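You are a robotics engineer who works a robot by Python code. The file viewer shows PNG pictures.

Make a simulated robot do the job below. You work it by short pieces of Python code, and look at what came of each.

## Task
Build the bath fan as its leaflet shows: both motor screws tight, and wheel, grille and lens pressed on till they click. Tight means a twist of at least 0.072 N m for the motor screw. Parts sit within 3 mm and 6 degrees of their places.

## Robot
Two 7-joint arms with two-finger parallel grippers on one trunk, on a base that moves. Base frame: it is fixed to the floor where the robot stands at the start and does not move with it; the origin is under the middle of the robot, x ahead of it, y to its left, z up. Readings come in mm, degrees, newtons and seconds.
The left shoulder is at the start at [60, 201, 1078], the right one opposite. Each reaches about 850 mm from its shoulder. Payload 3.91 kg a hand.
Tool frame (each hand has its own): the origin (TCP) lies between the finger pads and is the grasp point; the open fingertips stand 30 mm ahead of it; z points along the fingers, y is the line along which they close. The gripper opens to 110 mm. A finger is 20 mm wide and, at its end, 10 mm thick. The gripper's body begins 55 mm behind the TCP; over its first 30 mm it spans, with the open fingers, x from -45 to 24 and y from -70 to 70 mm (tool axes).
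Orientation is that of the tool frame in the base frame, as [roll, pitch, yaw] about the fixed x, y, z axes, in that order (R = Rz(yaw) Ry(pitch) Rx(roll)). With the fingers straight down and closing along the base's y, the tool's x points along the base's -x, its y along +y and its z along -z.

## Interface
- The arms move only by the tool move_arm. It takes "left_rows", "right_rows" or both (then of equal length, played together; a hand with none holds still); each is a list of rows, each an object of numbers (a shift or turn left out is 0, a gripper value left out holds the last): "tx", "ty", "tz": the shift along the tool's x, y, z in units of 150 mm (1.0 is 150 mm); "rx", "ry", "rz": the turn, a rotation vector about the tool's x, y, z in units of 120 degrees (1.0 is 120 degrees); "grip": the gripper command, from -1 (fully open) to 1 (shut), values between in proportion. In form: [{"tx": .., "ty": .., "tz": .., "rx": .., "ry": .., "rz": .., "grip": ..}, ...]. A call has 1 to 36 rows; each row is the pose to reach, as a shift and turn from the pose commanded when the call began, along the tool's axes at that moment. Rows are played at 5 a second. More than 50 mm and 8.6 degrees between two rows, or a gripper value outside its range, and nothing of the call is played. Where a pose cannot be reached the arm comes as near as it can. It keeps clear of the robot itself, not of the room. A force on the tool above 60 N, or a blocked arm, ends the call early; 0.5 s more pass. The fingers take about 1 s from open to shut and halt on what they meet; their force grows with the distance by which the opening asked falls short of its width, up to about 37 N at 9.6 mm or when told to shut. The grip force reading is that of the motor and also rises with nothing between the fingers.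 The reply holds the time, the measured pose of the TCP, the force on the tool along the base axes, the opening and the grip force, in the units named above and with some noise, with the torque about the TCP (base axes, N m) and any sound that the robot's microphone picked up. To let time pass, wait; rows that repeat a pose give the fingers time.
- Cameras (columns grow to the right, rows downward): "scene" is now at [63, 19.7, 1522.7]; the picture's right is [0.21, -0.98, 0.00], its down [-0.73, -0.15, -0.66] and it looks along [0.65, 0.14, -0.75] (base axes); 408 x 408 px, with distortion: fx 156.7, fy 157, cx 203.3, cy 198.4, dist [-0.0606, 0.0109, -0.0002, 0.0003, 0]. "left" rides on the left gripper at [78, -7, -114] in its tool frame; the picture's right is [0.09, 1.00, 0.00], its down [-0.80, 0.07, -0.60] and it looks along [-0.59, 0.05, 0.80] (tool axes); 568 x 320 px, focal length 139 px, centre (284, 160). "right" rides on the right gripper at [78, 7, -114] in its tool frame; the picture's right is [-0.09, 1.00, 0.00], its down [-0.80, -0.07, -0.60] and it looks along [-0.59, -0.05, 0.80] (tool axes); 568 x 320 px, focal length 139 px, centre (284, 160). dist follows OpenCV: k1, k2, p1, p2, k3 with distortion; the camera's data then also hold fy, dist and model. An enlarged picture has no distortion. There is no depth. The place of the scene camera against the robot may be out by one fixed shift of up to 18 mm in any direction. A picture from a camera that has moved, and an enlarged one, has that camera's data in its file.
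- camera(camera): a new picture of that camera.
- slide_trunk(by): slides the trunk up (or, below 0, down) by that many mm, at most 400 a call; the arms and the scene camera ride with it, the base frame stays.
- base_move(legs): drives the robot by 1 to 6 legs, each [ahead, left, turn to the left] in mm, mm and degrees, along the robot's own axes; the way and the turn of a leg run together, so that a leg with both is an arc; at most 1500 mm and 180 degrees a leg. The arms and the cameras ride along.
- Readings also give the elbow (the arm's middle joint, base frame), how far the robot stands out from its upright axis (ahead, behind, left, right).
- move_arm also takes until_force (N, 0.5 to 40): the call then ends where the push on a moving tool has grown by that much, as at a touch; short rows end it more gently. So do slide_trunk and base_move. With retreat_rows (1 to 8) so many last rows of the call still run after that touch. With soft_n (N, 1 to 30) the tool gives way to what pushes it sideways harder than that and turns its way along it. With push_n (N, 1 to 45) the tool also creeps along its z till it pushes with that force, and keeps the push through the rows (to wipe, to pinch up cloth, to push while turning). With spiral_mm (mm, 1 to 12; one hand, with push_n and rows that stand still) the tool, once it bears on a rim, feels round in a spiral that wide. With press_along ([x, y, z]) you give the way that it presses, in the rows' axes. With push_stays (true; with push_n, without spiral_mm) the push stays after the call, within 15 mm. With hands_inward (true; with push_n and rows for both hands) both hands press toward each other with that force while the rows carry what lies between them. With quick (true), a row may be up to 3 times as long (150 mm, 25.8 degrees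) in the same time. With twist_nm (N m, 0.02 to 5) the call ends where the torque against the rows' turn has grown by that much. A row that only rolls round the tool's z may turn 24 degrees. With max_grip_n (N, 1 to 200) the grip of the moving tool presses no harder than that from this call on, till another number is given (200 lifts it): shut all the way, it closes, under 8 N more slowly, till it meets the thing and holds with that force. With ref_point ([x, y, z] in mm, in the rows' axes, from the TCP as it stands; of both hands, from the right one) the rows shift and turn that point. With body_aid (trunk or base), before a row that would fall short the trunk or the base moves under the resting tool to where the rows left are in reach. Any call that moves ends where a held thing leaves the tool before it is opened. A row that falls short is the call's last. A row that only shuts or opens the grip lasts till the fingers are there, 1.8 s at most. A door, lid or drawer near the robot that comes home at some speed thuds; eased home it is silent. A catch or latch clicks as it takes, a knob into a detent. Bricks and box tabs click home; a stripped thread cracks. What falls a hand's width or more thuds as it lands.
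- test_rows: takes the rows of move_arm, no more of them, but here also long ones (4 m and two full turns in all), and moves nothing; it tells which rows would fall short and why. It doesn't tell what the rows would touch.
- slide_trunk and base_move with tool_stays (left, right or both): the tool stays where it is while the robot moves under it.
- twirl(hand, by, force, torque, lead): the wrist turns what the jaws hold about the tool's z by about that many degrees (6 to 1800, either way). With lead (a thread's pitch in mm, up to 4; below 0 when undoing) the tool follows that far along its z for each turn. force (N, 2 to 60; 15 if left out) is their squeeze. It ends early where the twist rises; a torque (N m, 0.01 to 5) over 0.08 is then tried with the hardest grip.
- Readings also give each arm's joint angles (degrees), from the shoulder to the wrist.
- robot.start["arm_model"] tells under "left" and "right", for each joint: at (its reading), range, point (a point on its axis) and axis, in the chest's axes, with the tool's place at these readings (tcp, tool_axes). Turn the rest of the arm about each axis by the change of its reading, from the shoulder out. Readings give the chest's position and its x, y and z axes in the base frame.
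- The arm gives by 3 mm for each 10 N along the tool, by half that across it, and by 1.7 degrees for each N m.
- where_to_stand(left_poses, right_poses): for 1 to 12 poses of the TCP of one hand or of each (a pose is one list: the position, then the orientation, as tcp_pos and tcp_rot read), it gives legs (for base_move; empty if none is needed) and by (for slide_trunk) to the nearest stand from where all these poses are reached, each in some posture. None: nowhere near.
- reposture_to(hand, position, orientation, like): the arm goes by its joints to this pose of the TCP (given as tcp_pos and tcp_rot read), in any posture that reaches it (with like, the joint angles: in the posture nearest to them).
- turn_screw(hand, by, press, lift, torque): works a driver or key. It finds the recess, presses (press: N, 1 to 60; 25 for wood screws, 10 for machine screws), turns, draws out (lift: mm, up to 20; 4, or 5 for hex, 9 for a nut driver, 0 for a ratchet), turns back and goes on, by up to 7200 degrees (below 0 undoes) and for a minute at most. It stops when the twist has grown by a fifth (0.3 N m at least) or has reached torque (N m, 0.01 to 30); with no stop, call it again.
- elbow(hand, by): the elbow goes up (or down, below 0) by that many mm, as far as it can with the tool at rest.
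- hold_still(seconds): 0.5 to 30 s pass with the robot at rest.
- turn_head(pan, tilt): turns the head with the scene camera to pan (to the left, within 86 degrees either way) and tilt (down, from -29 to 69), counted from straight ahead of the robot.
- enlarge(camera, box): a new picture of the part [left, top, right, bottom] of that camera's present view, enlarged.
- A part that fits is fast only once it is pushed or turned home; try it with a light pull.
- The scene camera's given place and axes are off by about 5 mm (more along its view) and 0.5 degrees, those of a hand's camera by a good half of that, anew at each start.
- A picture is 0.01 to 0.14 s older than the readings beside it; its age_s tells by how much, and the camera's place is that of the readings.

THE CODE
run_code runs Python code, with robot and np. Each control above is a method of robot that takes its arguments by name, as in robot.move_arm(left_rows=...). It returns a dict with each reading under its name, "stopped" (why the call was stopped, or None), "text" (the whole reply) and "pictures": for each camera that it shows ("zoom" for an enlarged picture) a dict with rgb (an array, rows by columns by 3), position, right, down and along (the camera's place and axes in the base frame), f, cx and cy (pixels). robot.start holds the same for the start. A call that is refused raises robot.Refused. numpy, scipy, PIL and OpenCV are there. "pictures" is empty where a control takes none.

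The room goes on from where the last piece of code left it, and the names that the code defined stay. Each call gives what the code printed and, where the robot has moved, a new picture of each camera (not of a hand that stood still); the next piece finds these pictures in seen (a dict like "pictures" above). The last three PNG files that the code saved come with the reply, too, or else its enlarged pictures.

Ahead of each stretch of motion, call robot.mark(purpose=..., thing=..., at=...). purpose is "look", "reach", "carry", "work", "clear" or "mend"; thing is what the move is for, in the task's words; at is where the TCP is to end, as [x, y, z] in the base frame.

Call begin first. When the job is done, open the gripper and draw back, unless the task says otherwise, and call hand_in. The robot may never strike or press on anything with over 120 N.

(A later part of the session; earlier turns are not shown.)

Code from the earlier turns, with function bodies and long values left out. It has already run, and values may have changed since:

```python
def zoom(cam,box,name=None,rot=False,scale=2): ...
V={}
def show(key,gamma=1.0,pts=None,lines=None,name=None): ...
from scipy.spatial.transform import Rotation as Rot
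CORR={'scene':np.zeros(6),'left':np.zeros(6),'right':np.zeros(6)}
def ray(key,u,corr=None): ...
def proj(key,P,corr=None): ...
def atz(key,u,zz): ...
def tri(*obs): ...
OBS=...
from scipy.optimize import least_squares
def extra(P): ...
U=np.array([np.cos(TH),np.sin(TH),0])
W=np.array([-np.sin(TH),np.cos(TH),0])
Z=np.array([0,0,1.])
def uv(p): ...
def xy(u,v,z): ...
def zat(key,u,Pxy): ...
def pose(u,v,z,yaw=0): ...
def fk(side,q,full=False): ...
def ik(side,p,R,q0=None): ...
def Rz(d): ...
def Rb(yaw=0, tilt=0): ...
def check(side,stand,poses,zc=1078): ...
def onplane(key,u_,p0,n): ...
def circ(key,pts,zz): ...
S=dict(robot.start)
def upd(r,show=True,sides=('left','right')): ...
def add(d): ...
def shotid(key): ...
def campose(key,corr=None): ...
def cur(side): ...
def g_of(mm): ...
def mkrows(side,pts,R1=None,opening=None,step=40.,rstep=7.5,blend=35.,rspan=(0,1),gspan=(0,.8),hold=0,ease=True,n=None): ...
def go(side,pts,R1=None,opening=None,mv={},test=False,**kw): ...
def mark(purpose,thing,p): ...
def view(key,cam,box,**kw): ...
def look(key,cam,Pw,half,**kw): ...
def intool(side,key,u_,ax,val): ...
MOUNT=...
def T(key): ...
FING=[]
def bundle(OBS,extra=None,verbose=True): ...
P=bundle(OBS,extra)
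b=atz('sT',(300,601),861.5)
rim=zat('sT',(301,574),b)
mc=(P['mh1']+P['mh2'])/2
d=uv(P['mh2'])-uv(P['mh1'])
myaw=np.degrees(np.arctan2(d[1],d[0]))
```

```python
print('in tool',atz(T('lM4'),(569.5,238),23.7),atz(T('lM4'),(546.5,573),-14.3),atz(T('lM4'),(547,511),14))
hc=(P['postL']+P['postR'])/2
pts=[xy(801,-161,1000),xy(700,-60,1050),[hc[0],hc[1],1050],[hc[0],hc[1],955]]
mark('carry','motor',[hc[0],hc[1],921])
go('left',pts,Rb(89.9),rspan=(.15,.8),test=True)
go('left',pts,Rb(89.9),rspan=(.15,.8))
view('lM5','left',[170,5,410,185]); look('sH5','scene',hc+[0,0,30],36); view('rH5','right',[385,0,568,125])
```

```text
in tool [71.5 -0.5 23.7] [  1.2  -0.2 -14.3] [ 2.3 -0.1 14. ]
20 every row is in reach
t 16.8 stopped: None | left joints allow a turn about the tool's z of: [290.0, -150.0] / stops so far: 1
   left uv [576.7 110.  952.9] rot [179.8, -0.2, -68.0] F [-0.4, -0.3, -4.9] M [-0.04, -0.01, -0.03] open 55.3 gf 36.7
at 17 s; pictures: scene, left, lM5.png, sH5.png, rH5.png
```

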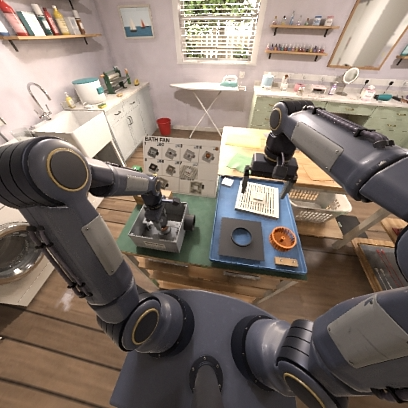

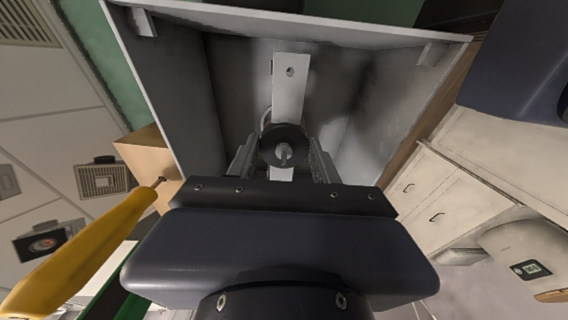

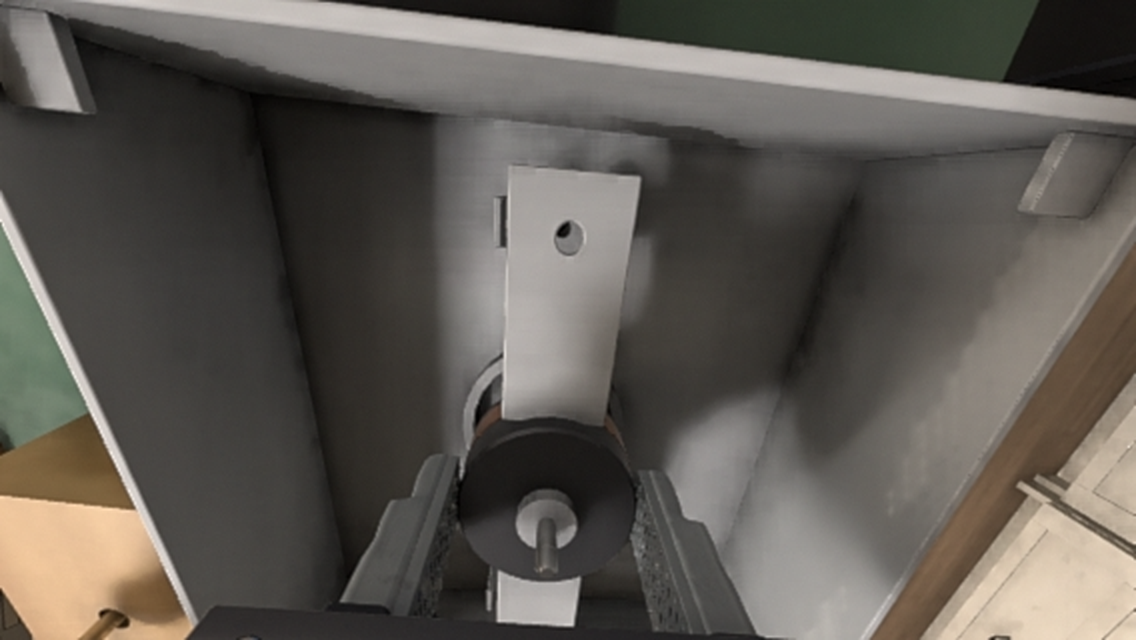

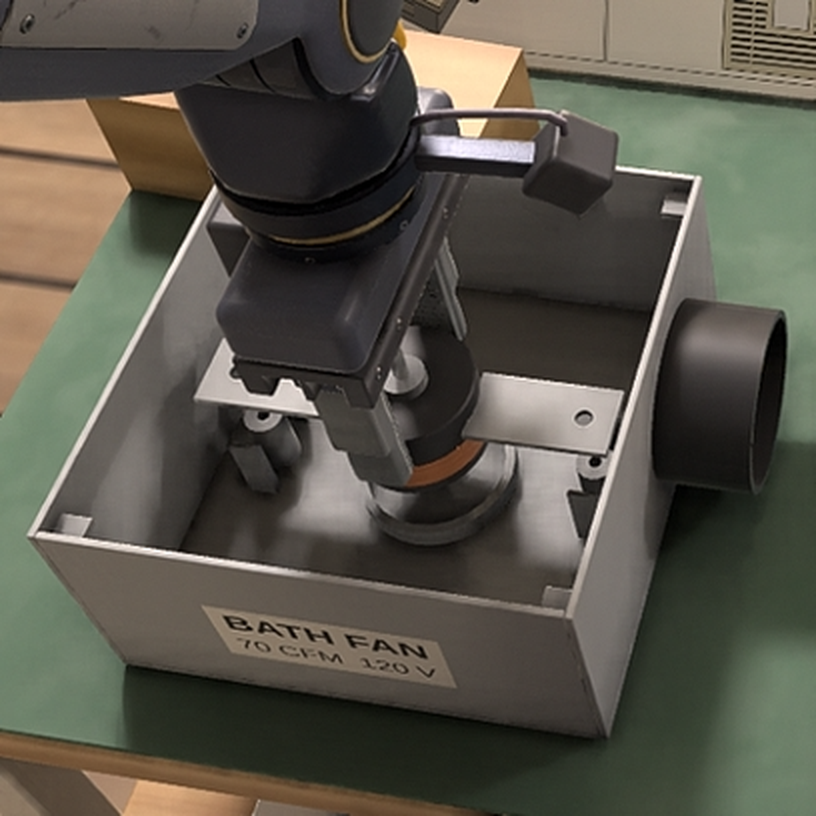

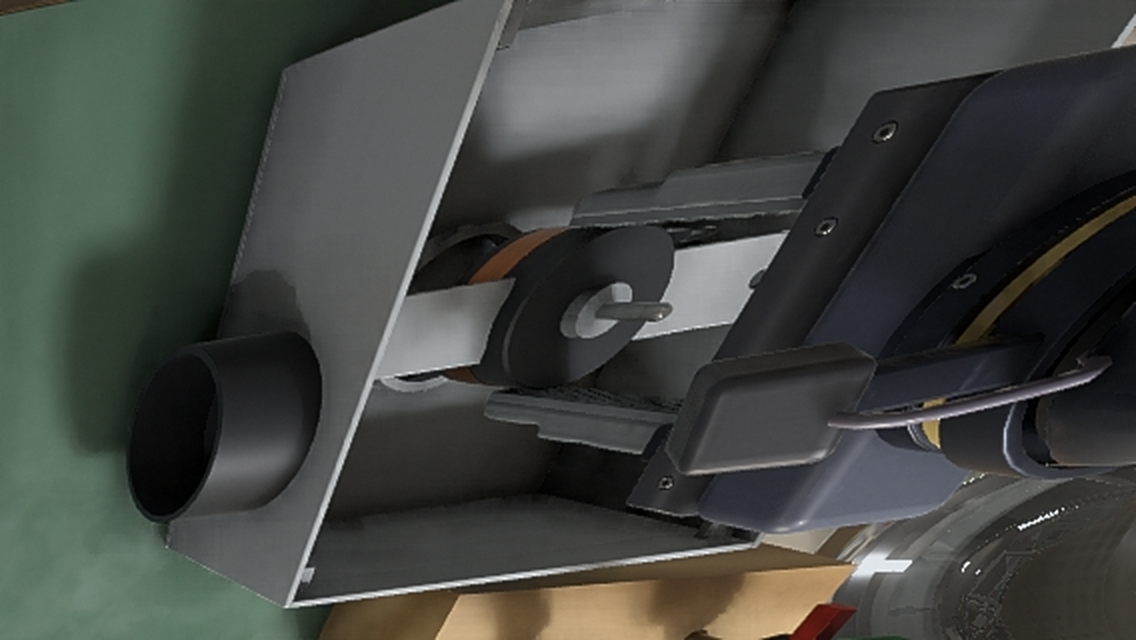

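```python
view('lM6','left',[262,52,318,92],gamma=.8); view('lH6','left',[400,5,500,75]); view('lH7','left',[90,115,190,200])
```

```text
at 17 s; pictures: lM6.png, lH6.png, lH7.png
```

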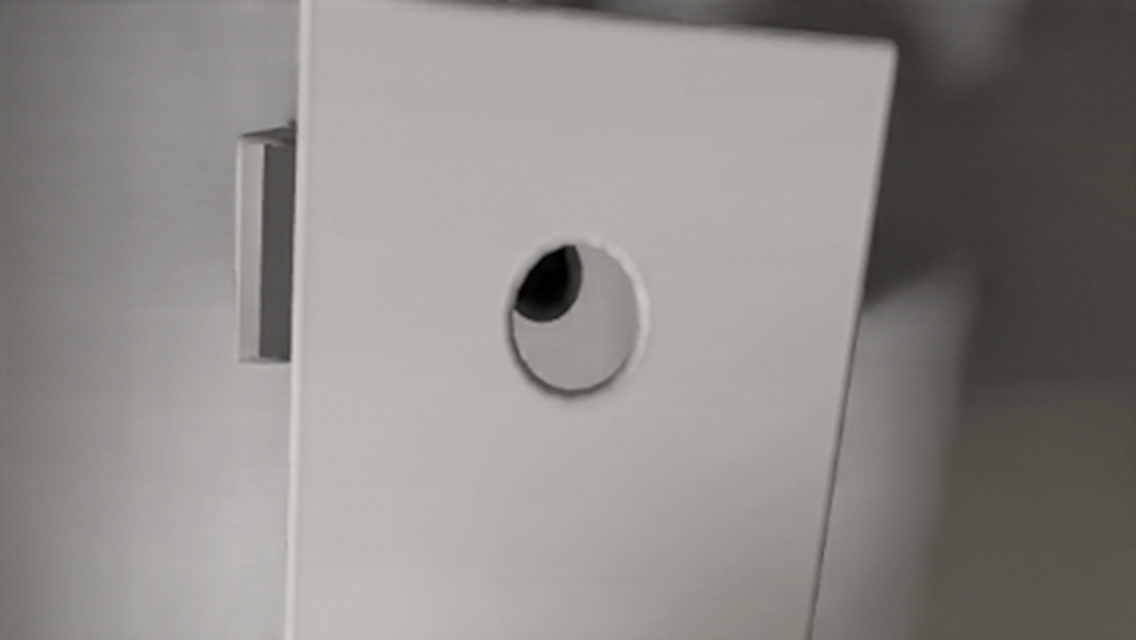

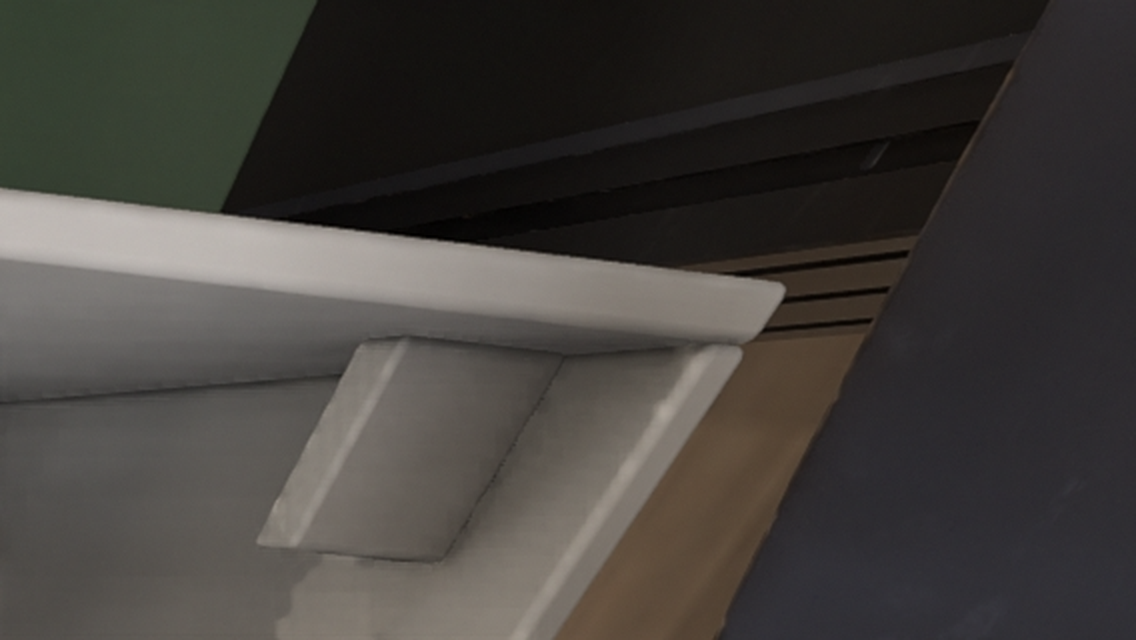

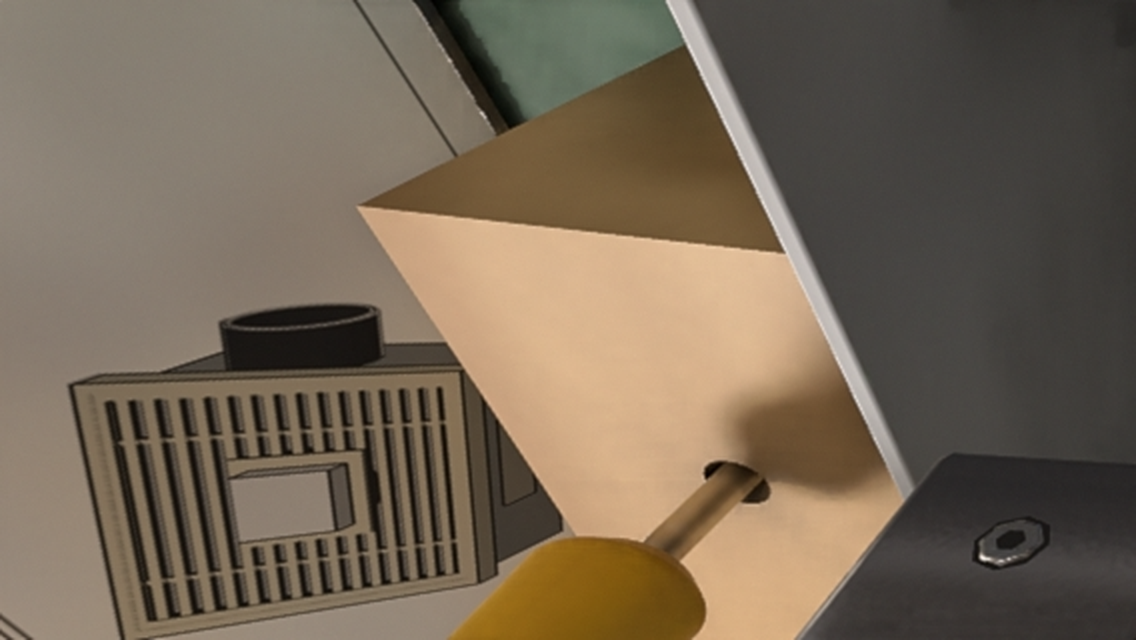

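```python
add({'postR':[('lM6',(543,277)),('sH5',(595.5,462.5))],'hNR':[('lH6',(790,283)),('sH5',(572,618))],'blkFR':[('lH7',(356,206)),('sH5',(521,47))],
'postL':[('sH5',(262.5,415))],'hFR':[('sH5',(701,176)),('rH5',(285,608))],'hNL':[('sH5',(26,538))],'hFL':[('rH5',(757,545))],
'held_h':[('lM6',(577.5,317)),('sH5',(584,417))],'held_c1':[('lM5',(509.5,165)),('sH5',(623,391))],'held_c2':[('lM6',(897,41)),('sH5',(610,451))],
'held_s':[('lM5',(546.5,573)),('rH5',(666,311))],
'holeY':[('lH7',(737,482)),('sD2',(569,602)),('rD',(186,311)),('sH2',(367,51))]})
P=bundle(OBS,extra,['postL','postR','held_h','held_c1','held_c2','held_s','hNR','blkFR','holeY','holeE','drvtop','scr1','scr2'])
print(uv(cur('left')[0]))
```

```text
scene [-6.65, -1.78, 6.31, -0.11, -0.1, 0.26]
left [0.2, -3.16, -0.66, 0.05, -0.17, 0.34]
right [2.19, 0.03, 1.53, 0.31, -0.33, 0.19]
left0 [-0.83, -0.61, -0.43, 0.1, -0.06, -0.01]
left1 [-0.27, 0.44, 1.09, -0.07, -0.0, 0.03]
left@16.8 [0.39, 0.88, -0.46, 0.02, -0.0, 0.01]
left@9.2 [-0.09, -0.25, 0.88, -0.07, 0.02, 0.01]
right0 [-0.15, 0.57, 0.31, -0.01, -0.04, -0.04]
right1 [0.64, 0.17, -0.36, -0.01, 0.02, 0.02]
right@16.8 [-0.02, -0.21, -0.1, 0.02, 0.0, 0.04]
scene0 [0.39, 0.52, -0.48, -0.0, -0.01, -0.01]
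scene1 [-0.29, -0.49, 0.22, 0.01, -0.01, -0.02]
scene@16.8 [-0.13, -0.04, 0.27, -0.01, 0.01, 0.04]
postL [578.3 183.7 894.8] [0.2, 0.0, 0.5, 0.1, 0.2, 0.4, 0.2]
postR [577.7  39.8 894.9] [0.1, 0.2, 0.1, 0.2, 0.3, 0.4]
held_h [577.   39.6 930.3] [0.0, 0.0]
held_c1 [591.7  27.3 929.5] [0.2, 0.2]
held_c2 [562.7  26.8 930.9] [0.8, 0.8]
held_s [576.9 110.2 968.8] [0.0, 0.0]
hNR [478.2  12.3 964.8] [0.3, 0.3, 0.8, 0.7, 0.1, 0.3, 0.6]
blkFR [768.6 122.4 930.3] [0.4, 0.8, 0.6, 0.7, 0.6, 0.2, 0.7]
holeY [736.9 176.4 930.6] [0.2, 0.2, 0.2, 0.2]
holeE [742.9 261.6 930.3] [0.1, 0.2, 0.3, 0.3, 0.4, 0.3, 0.3]
drvtop [ 740.6  259.8 1087.1] [0.0, 0.2, 0.1]
scr1 [ 501.8 -406.8  889.7] [0.4, 0.1, 0.4, 0.7, 0.4]
scr2 [ 501.8 -456.7  889.9] [0.2, 0.1, 0.3, 0.4, 0.1]
[576.7 110.  952.9]
at 17 s; pictures: none, as the robot has not moved
```

```python
p0,R0=cur('left'); t=p0+1.0*U+0.5*W
go('left',[[t[0],t[1],945],[t[0],t[1],915]],Rz(-0.2)@R0,step=8,blend=4,rspan=(0,.3),mv=dict(until_force=7))
view('lM7','left',[250,40,330,100],gamma=.8); look('sH7','scene',hc+[0,0,30],36)
```

```text
t 19.1 stopped: stopped in row 7 (left hand): the force on the tool changed by as much as was asked; the commanded pose now lies on the row's line, as far along as the tool got | left joints allow a turn about the tool's z of: [300.0, -150.0] / stops so far: 1 / stopped in row 7 (left hand): the force on the tool changed by as much as was asked; the commanded pose now lies on the row's line, as far along as the tool got
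   left uv [576.9 113.2 921.3] rot [179.9, -0.2, -67.9] F [0.3, 0.8, -3.8] M [-0.13, -0.12, 0.04] open 55.3 gf 37.2
at 19 s; pictures: scene, left, lM7.png, sH7.png
```

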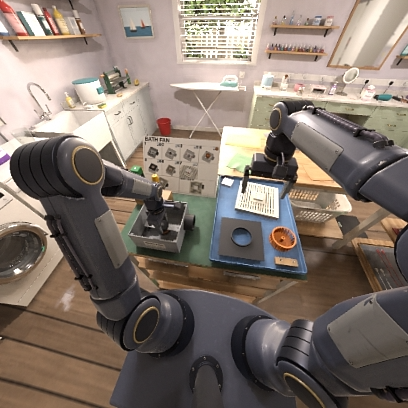

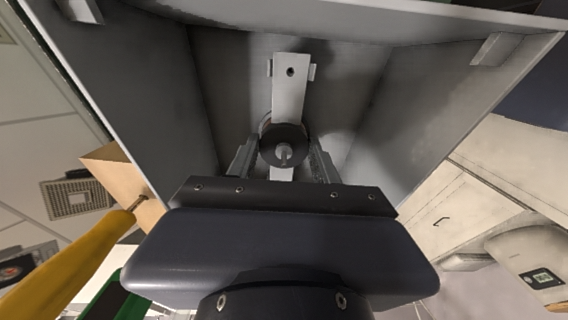

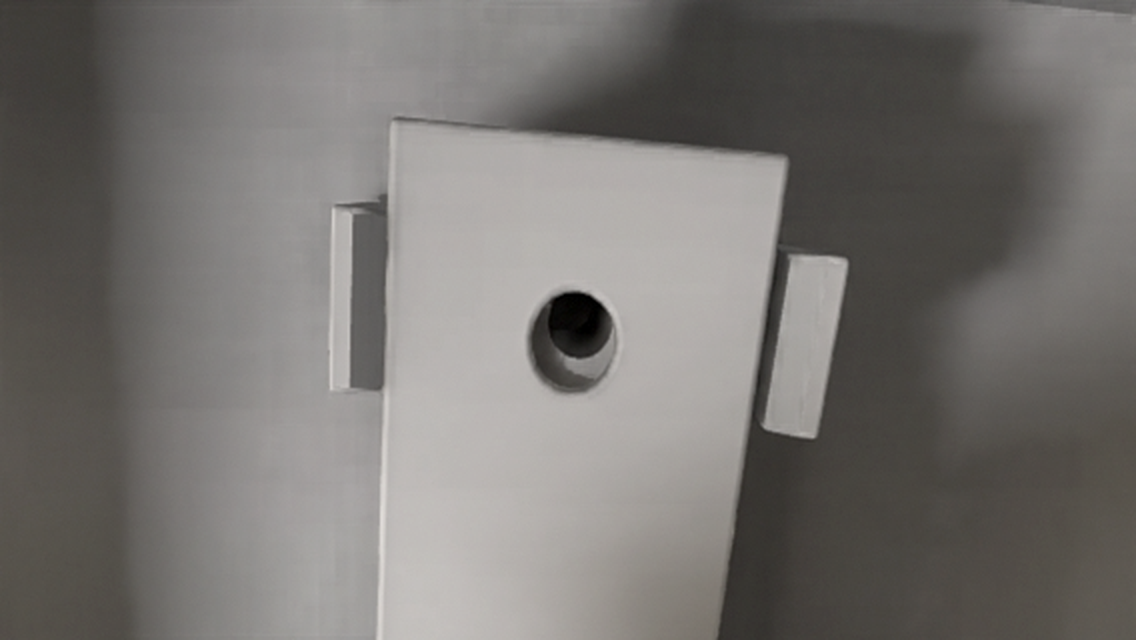

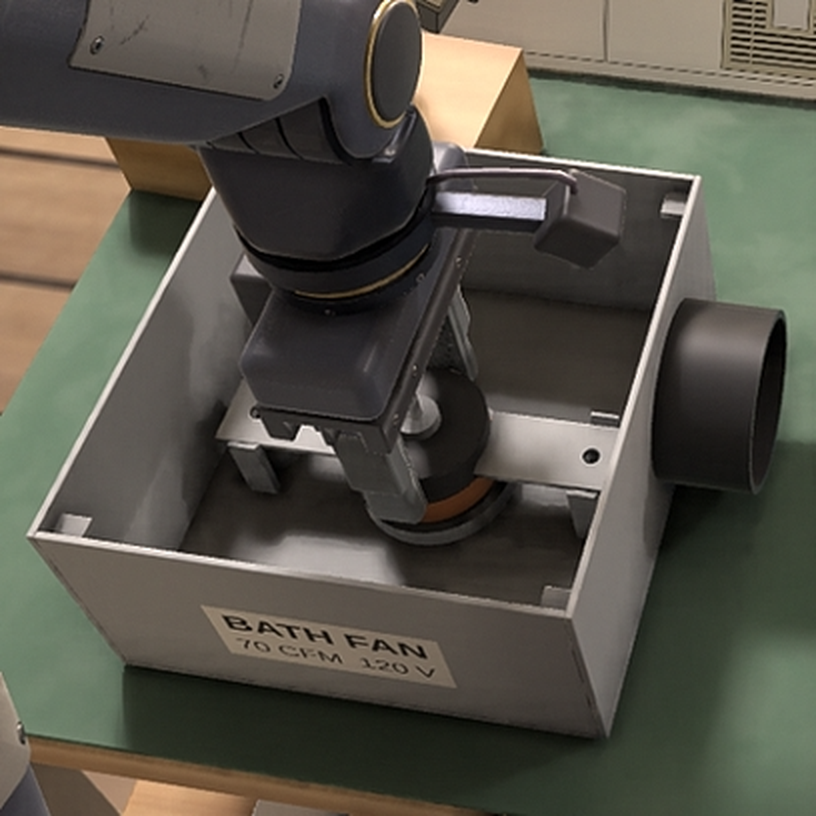

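```python
upd(robot.move_arm(left_rows=[dict(tx=1.0/150,tz=0.2/150),dict(tx=1.1/150,tz=1.3/150)]),sides=('left',))
view('lM8','left',[250,40,330,100],gamma=.8)
```

```text
t 19.6 stopped: None | left joints allow a turn about the tool's z of: [300.0, -150.0] / stops so far: 1
   left uv [577.  112.8 921.4] rot [179.9, -0.2, -67.9] F [-0.5, 0.5, -1.3] M [-0.05, -0.03, -0.03] open 55.3 gf 36.9
at 20 s; pictures: scene, lM8.png
```

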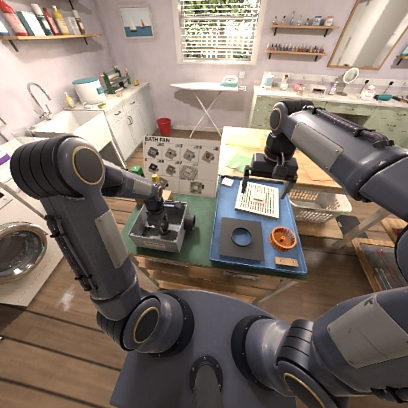

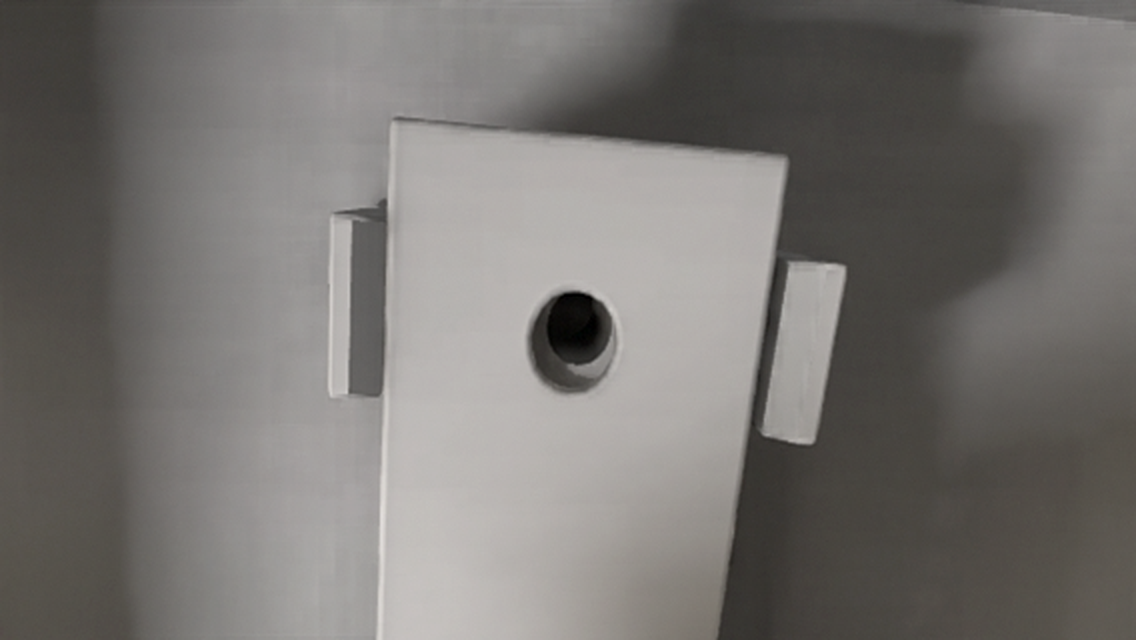

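```python
mark('clear','motor',[hc[0],hc[1],1060])
upd(robot.move_arm(left_rows=[dict(tx=0.6/150,grip=g_of(72))]),sides=('left',))
view('lM9','left',[250,40,330,100],gamma=.8)
ax=P['drvtop']-P['holeE']; ax/=np.linalg.norm(ax)
gp=P['holeE']+ax*(1052-P['holeE'][2])/ax[2]
print([uv(atz('sD2',u_,1084)) for u_ in [(75,219),(212,241),(270,154),(143,137)]],uv(gp),uv(ax*100))
p0,_=cur('left')
mark('reach','electric driver',gp)
pts=[[p0[0],p0[1],1110],gp+ax*90]
go('left',pts,Rb(90),blend=70,test=True)
go('left',pts,Rb(90),blend=70)
view('lD9','left',[200,60,400,185]); look('sH9','scene',hc+[0,0,30],36)
```

```text
t 20.8 stopped: None | left joints allow a turn about the tool's z of: [300.0, -150.0] / stops so far: 1
   left uv [578.8 110.3 919.6] rot [179.8, -0.2, -68.0] F [-0.5, 0.2, 0.7] M [0.01, -0.01, 0.01] open 72.4 gf 0.0
[array([ 723.8,  280.8, 1084. ]), array([ 720.4,  238.9, 1084. ]), array([ 759.7,  239.3, 1084. ]), array([ 761.8,  278.9, 1084. ])] [ 741.2  260.2 1052. ] [ -1.5  -1.2 100. ]
12 every row is in reach
t 24.4 stopped: None | left joints allow a turn about the tool's z of: [250.0, -110.0] / stops so far: 1
   left uv [ 738.2  257.7 1144.7] rot [-179.8, 0.2, -68.4] F [-1.6, -0.2, -0.5] M [-0.04, -0.01, 0.02] open 72.4 gf 0.1
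at 24 s; pictures: scene, left, lM9.png, lD9.png, sH9.png
```

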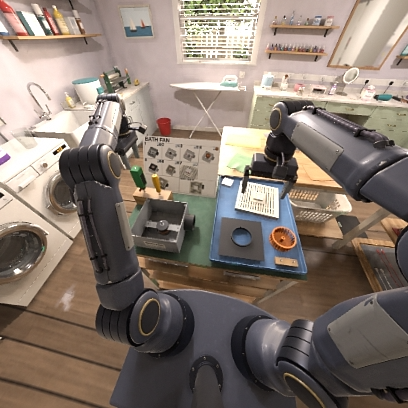

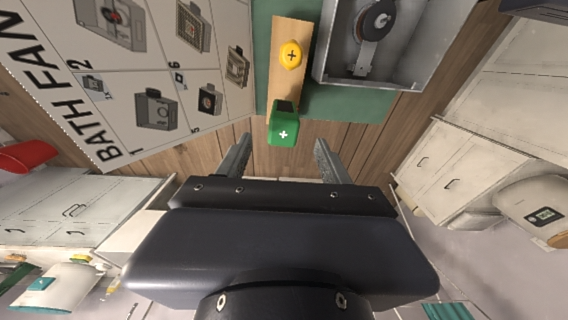

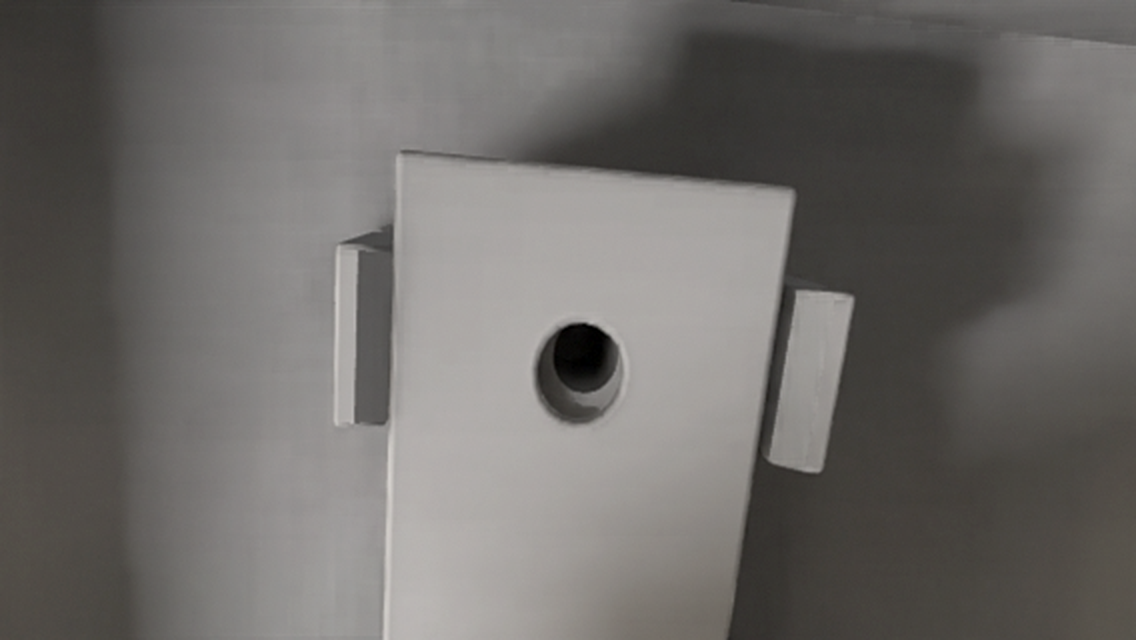

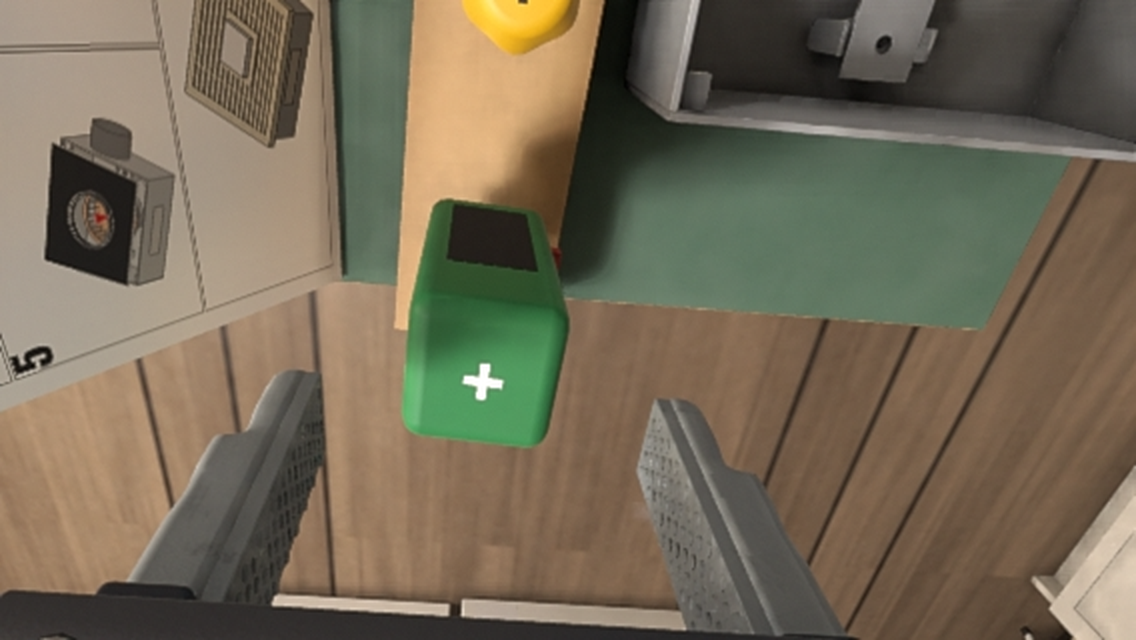

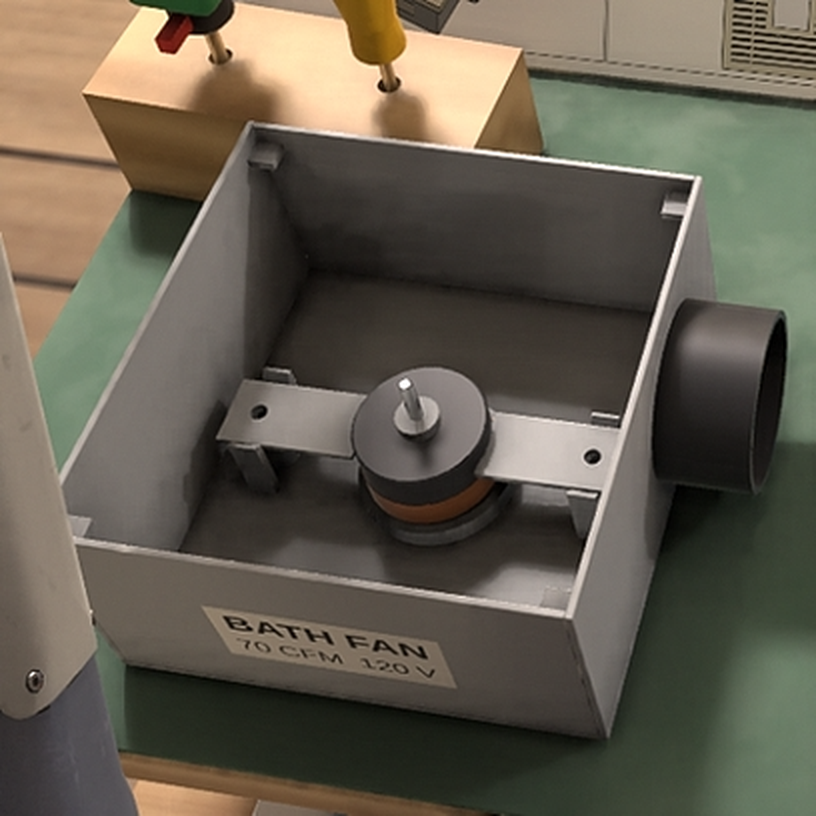

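```python
def cur(side):
    p=np.array(S[side+'_tcp_pos'],float); R=Rot.from_euler('xyz',S[side+'_tcp_rot'],degrees=True).as_matrix()
    z=robot.camera(camera=side)['pictures'][side]; m=MOUNT[side]
    Rc=np.array([z['right'],z['down'],z['along']]).T@np.array([m['right'],m['down'],m['along']])
    pc=z['position']-Rc@m['position']
    U_,_,Vt=np.linalg.svd(R+Rc)
    return (p+pc)/2, U_@Vt
add({'drvtop':[('lD9',(483,382))],'hFL':[('lD9',(670,121)),('sH9',(248,121))],'hFR':[('sH9',(701,176))],'hNR':[('sH9',(572,618))],'blkNL':[('sH9',(82,95))],
'stL':[('lD9',(884,44)),('sH9',(259.5,412))]})
P=bundle(OBS,extra,['postL','postR','stL','holeE','drvtop','scr1','scr2'])
p0,R0=cur('left'); print(uv(p0),R0.T@(P['drvtop']-p0),atz(T('lD9'),(483,382),p0[2]-P['drvtop'][2]))
ax=P['drvtop']-P['holeE']; ax/=np.linalg.norm(ax)
gp=P['holeE']+ax*(1052-P['holeE'][2])/ax[2]
e=[atz('lD9',u_,1084) for u_ in [(418,436),(532,447),(409,325),(402,410)]]; print([uv(x) for x in e])
Rd=Rot.from_rotvec(np.cross(Z,ax)).as_matrix()@Rb(90)
go('left',[gp],Rd,step=25)
upd(robot.move_arm(left_rows=[{'grip':1}]),sides=('left',))
DRV_HOME=cur('left')
view('lD10','left',[230,60,350,185]); look('sD10','scene',P['holeE']+[0,0,70],25)
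```

```text
scene [-6.32, -1.57, 5.81, -0.09, -0.14, 0.22]
left [0.17, -3.13, -0.84, 0.07, -0.14, 0.28]
right [2.09, 0.06, 1.35, 0.3, -0.29, 0.14]
left0 [-0.93, -0.68, -0.56, 0.09, -0.06, -0.01]
left1 [-0.16, 0.38, 1.02, -0.07, 0.01, 0.03]
left@16.8 [0.75, 1.09, -0.29, 0.01, 0.01, 0.01]
left@24.4 [-0.49, -0.54, -0.19, 0.03, -0.03, -0.01]
left@9.2 [0.19, -0.16, 0.9, -0.08, 0.03, 0.02]
right0 [-0.25, 0.64, 0.28, -0.01, -0.05, -0.04]
right1 [0.69, 0.19, -0.39, -0.01, 0.02, 0.02]
right@16.8 [0.01, -0.2, -0.12, 0.02, 0.01, 0.03]
scene0 [0.43, 0.5, -0.38, -0.01, -0.0, -0.02]
scene1 [-0.35, -0.57, 0.34, -0.0, -0.01, -0.03]
scene@16.8 [-0.17, -0.06, 0.33, -0.01, 0.0, 0.04]
scene@24.4 [0.07, 0.11, -0.27, 0.02, 0.01, 0.02]
postL [577.7 183.8 894.9] [0.1, 0.0, 0.5, 0.1, 0.2, 0.4, 0.2]
postR [577.4  39.9 895. ] [0.1, 0.2, 0.1, 0.2, 0.3, 0.4]
stL [577.6 184.1 897.5] [0.2, 0.2]
holeE [742.2 261.9 930.4] [0.1, 0.2, 0.3, 0.3, 0.4, 0.3, 0.3]
drvtop [ 740.9  260.5 1086.6] [0.1, 0.1, 0.1, 0.0]
scr1 [ 502.  -406.8  889.9] [0.4, 0.1, 0.4, 0.7, 0.4]
scr2 [ 502.  -456.8  890.1] [0.2, 0.1, 0.3, 0.5, 0.1]
[ 738.9  257.8 1145. ] [-2.5 -1.8 58.4] [-3.  -0.5 58.3]
[array([ 757.8,  279.9, 1084. ]), array([ 725.4,  281. , 1084. ]), array([ 760.7,  247.4, 1084. ]), array([ 762.4,  272. , 1084. ])]
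t 26.0 stopped: None | left joints allow a turn about the tool's z of: [260.0, -120.0] / stops so far: 1
   left uv [ 740.7  261.9 1049.1] rot [-179.5, 0.2, -67.8] F [0.3, 0.4, -0.3] M [0.02, 0.02, -0.02] open 72.4 gf 0.1
t 27.3 stopped: None | left joints allow a turn about the tool's z of: [260.0, -120.0] / stops so far: 1
   left uv [ 740.4  262.  1049.6] rot [-179.3, 0.2, -67.9] F [-1.3, -0.3, 0.4] M [-0.04, 0.04, 0.0] open 43.0 gf 36.5
at 27 s; pictures: scene, left, lD10.png, sD10.png
```

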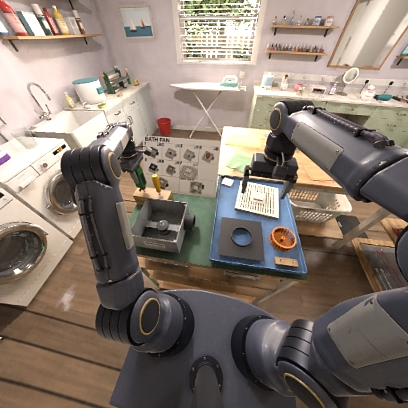

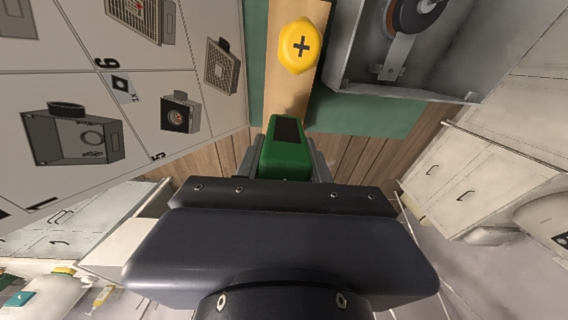

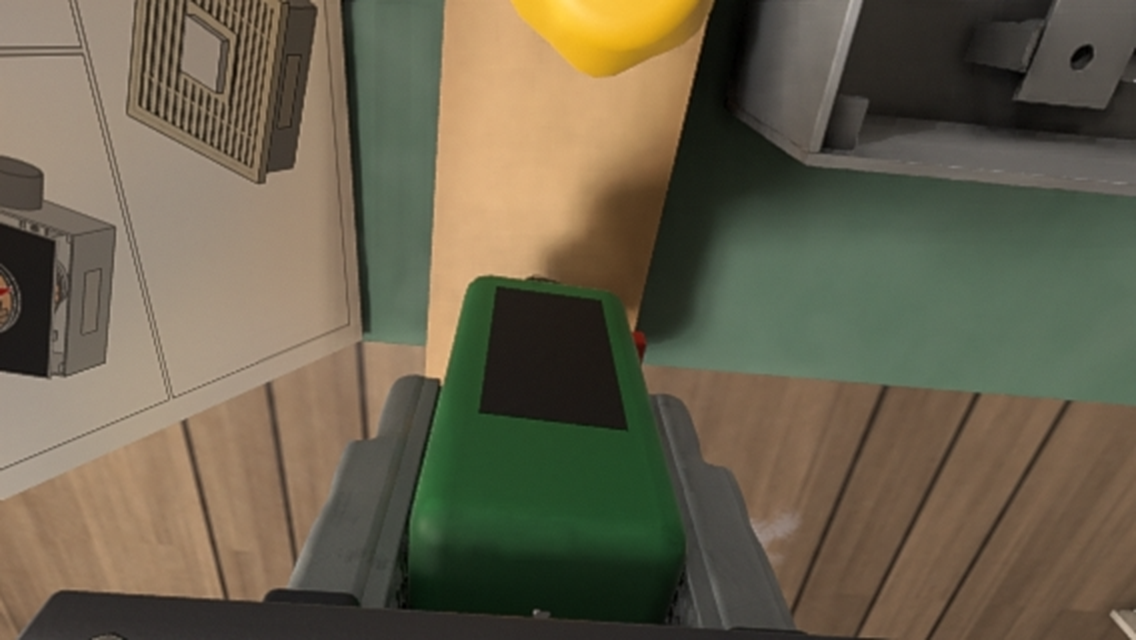

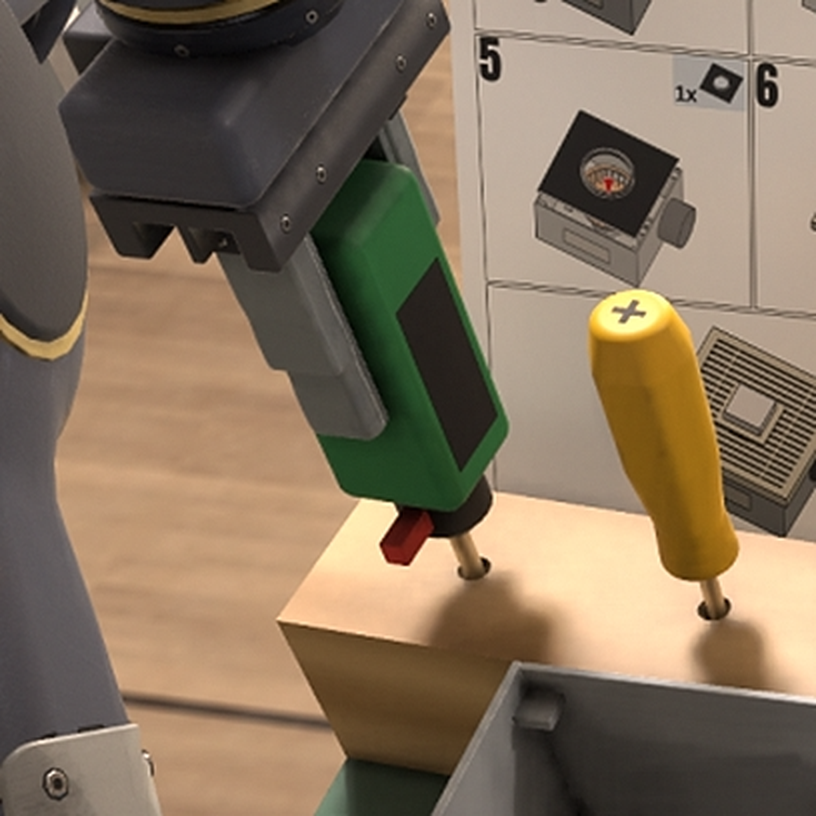

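```python
p0,R0=cur('left'); s1=P['scr1']
Lr=mkrows('left',[p0-R0[:,2]*110,xy(670,240,1180),xy(540,-150,1175),[s1[0],s1[1],1105]],Rb(90),rspan=(.2,.6),blend=35)
Rr=mkrows('right',[xy(580,-560,1150),xy(560,-700,1020)],Rb(0))
print(len(Lr),len(Rr)); Rr+= [dict(Rr[-1]) for _ in range(len(Lr)-len(Rr))]
print(robot.test_rows(left_rows=Lr,right_rows=Rr)['text'])
view('sR','scene',[290,170,408,300])
print(uv(atz('sR',(400,400),800)))
```

```text
24 15
every row is in reach
[ 720.6 -835.2  800. ]
at 27 s; pictures: scene, sR.png
```

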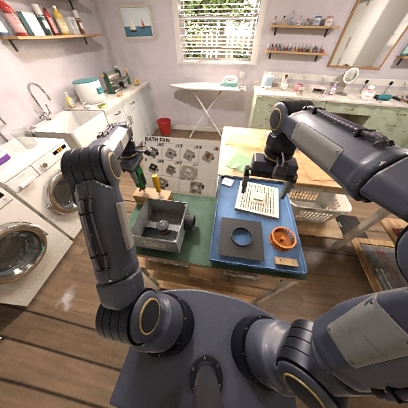

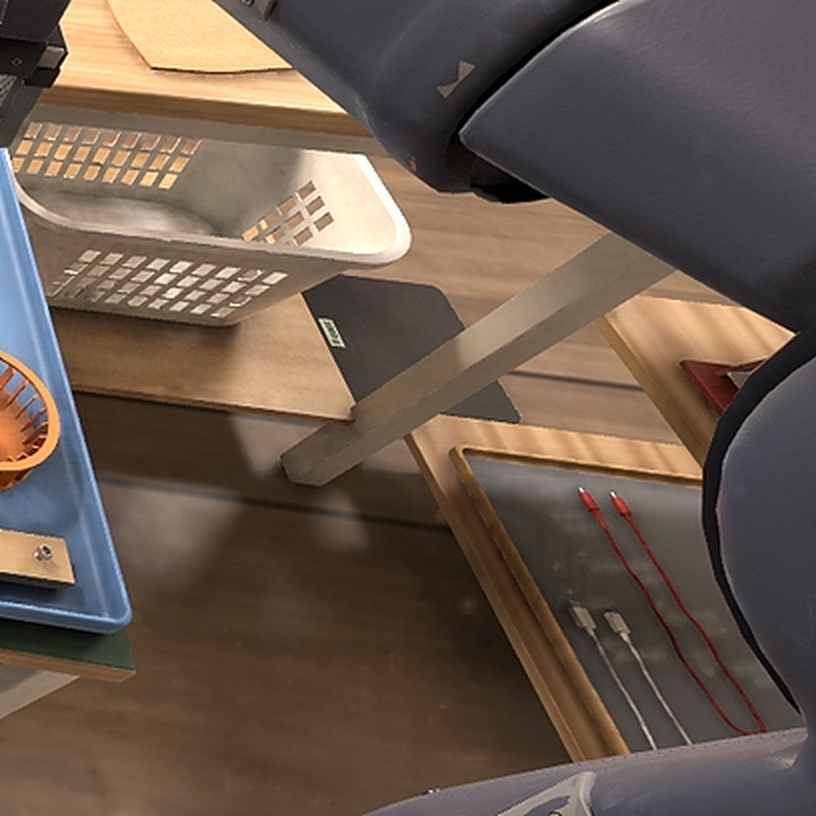

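```python
mark('carry','electric driver to the first motor screw',[s1[0],s1[1],1105])
upd(robot.move_arm(left_rows=Lr,right_rows=Rr))
look('lS11','left',s1+[0,0,15],45); look('sS11','scene',s1+[0,0,25],16); look('rS11','right',s1+[0,0,25],50)
```

```text
t 33.3 stopped: None | left joints allow a turn about the tool's z of: [350.0, -30.0] / right joints allow a turn about the tool's z of: [110.0, -140.0] / stops so far: 1
   left uv [ 502.9 -410.5 1100.6] rot [180.0, 0.5, -67.8] F [-0.2, -1.0, -3.1] M [0.01, -0.01, -0.03] open 42.9 gf 36.0
   right uv [ 561.4 -702.1 1021.8] rot [179.9, 0.0, -158.1] F [-0.4, 0.6, 1.0] M [0.0, 0.03, -0.06] open 110.0 gf 0.0
at 33 s; pictures: scene, right, left, lS11.png, sS11.png, rS11.png
```

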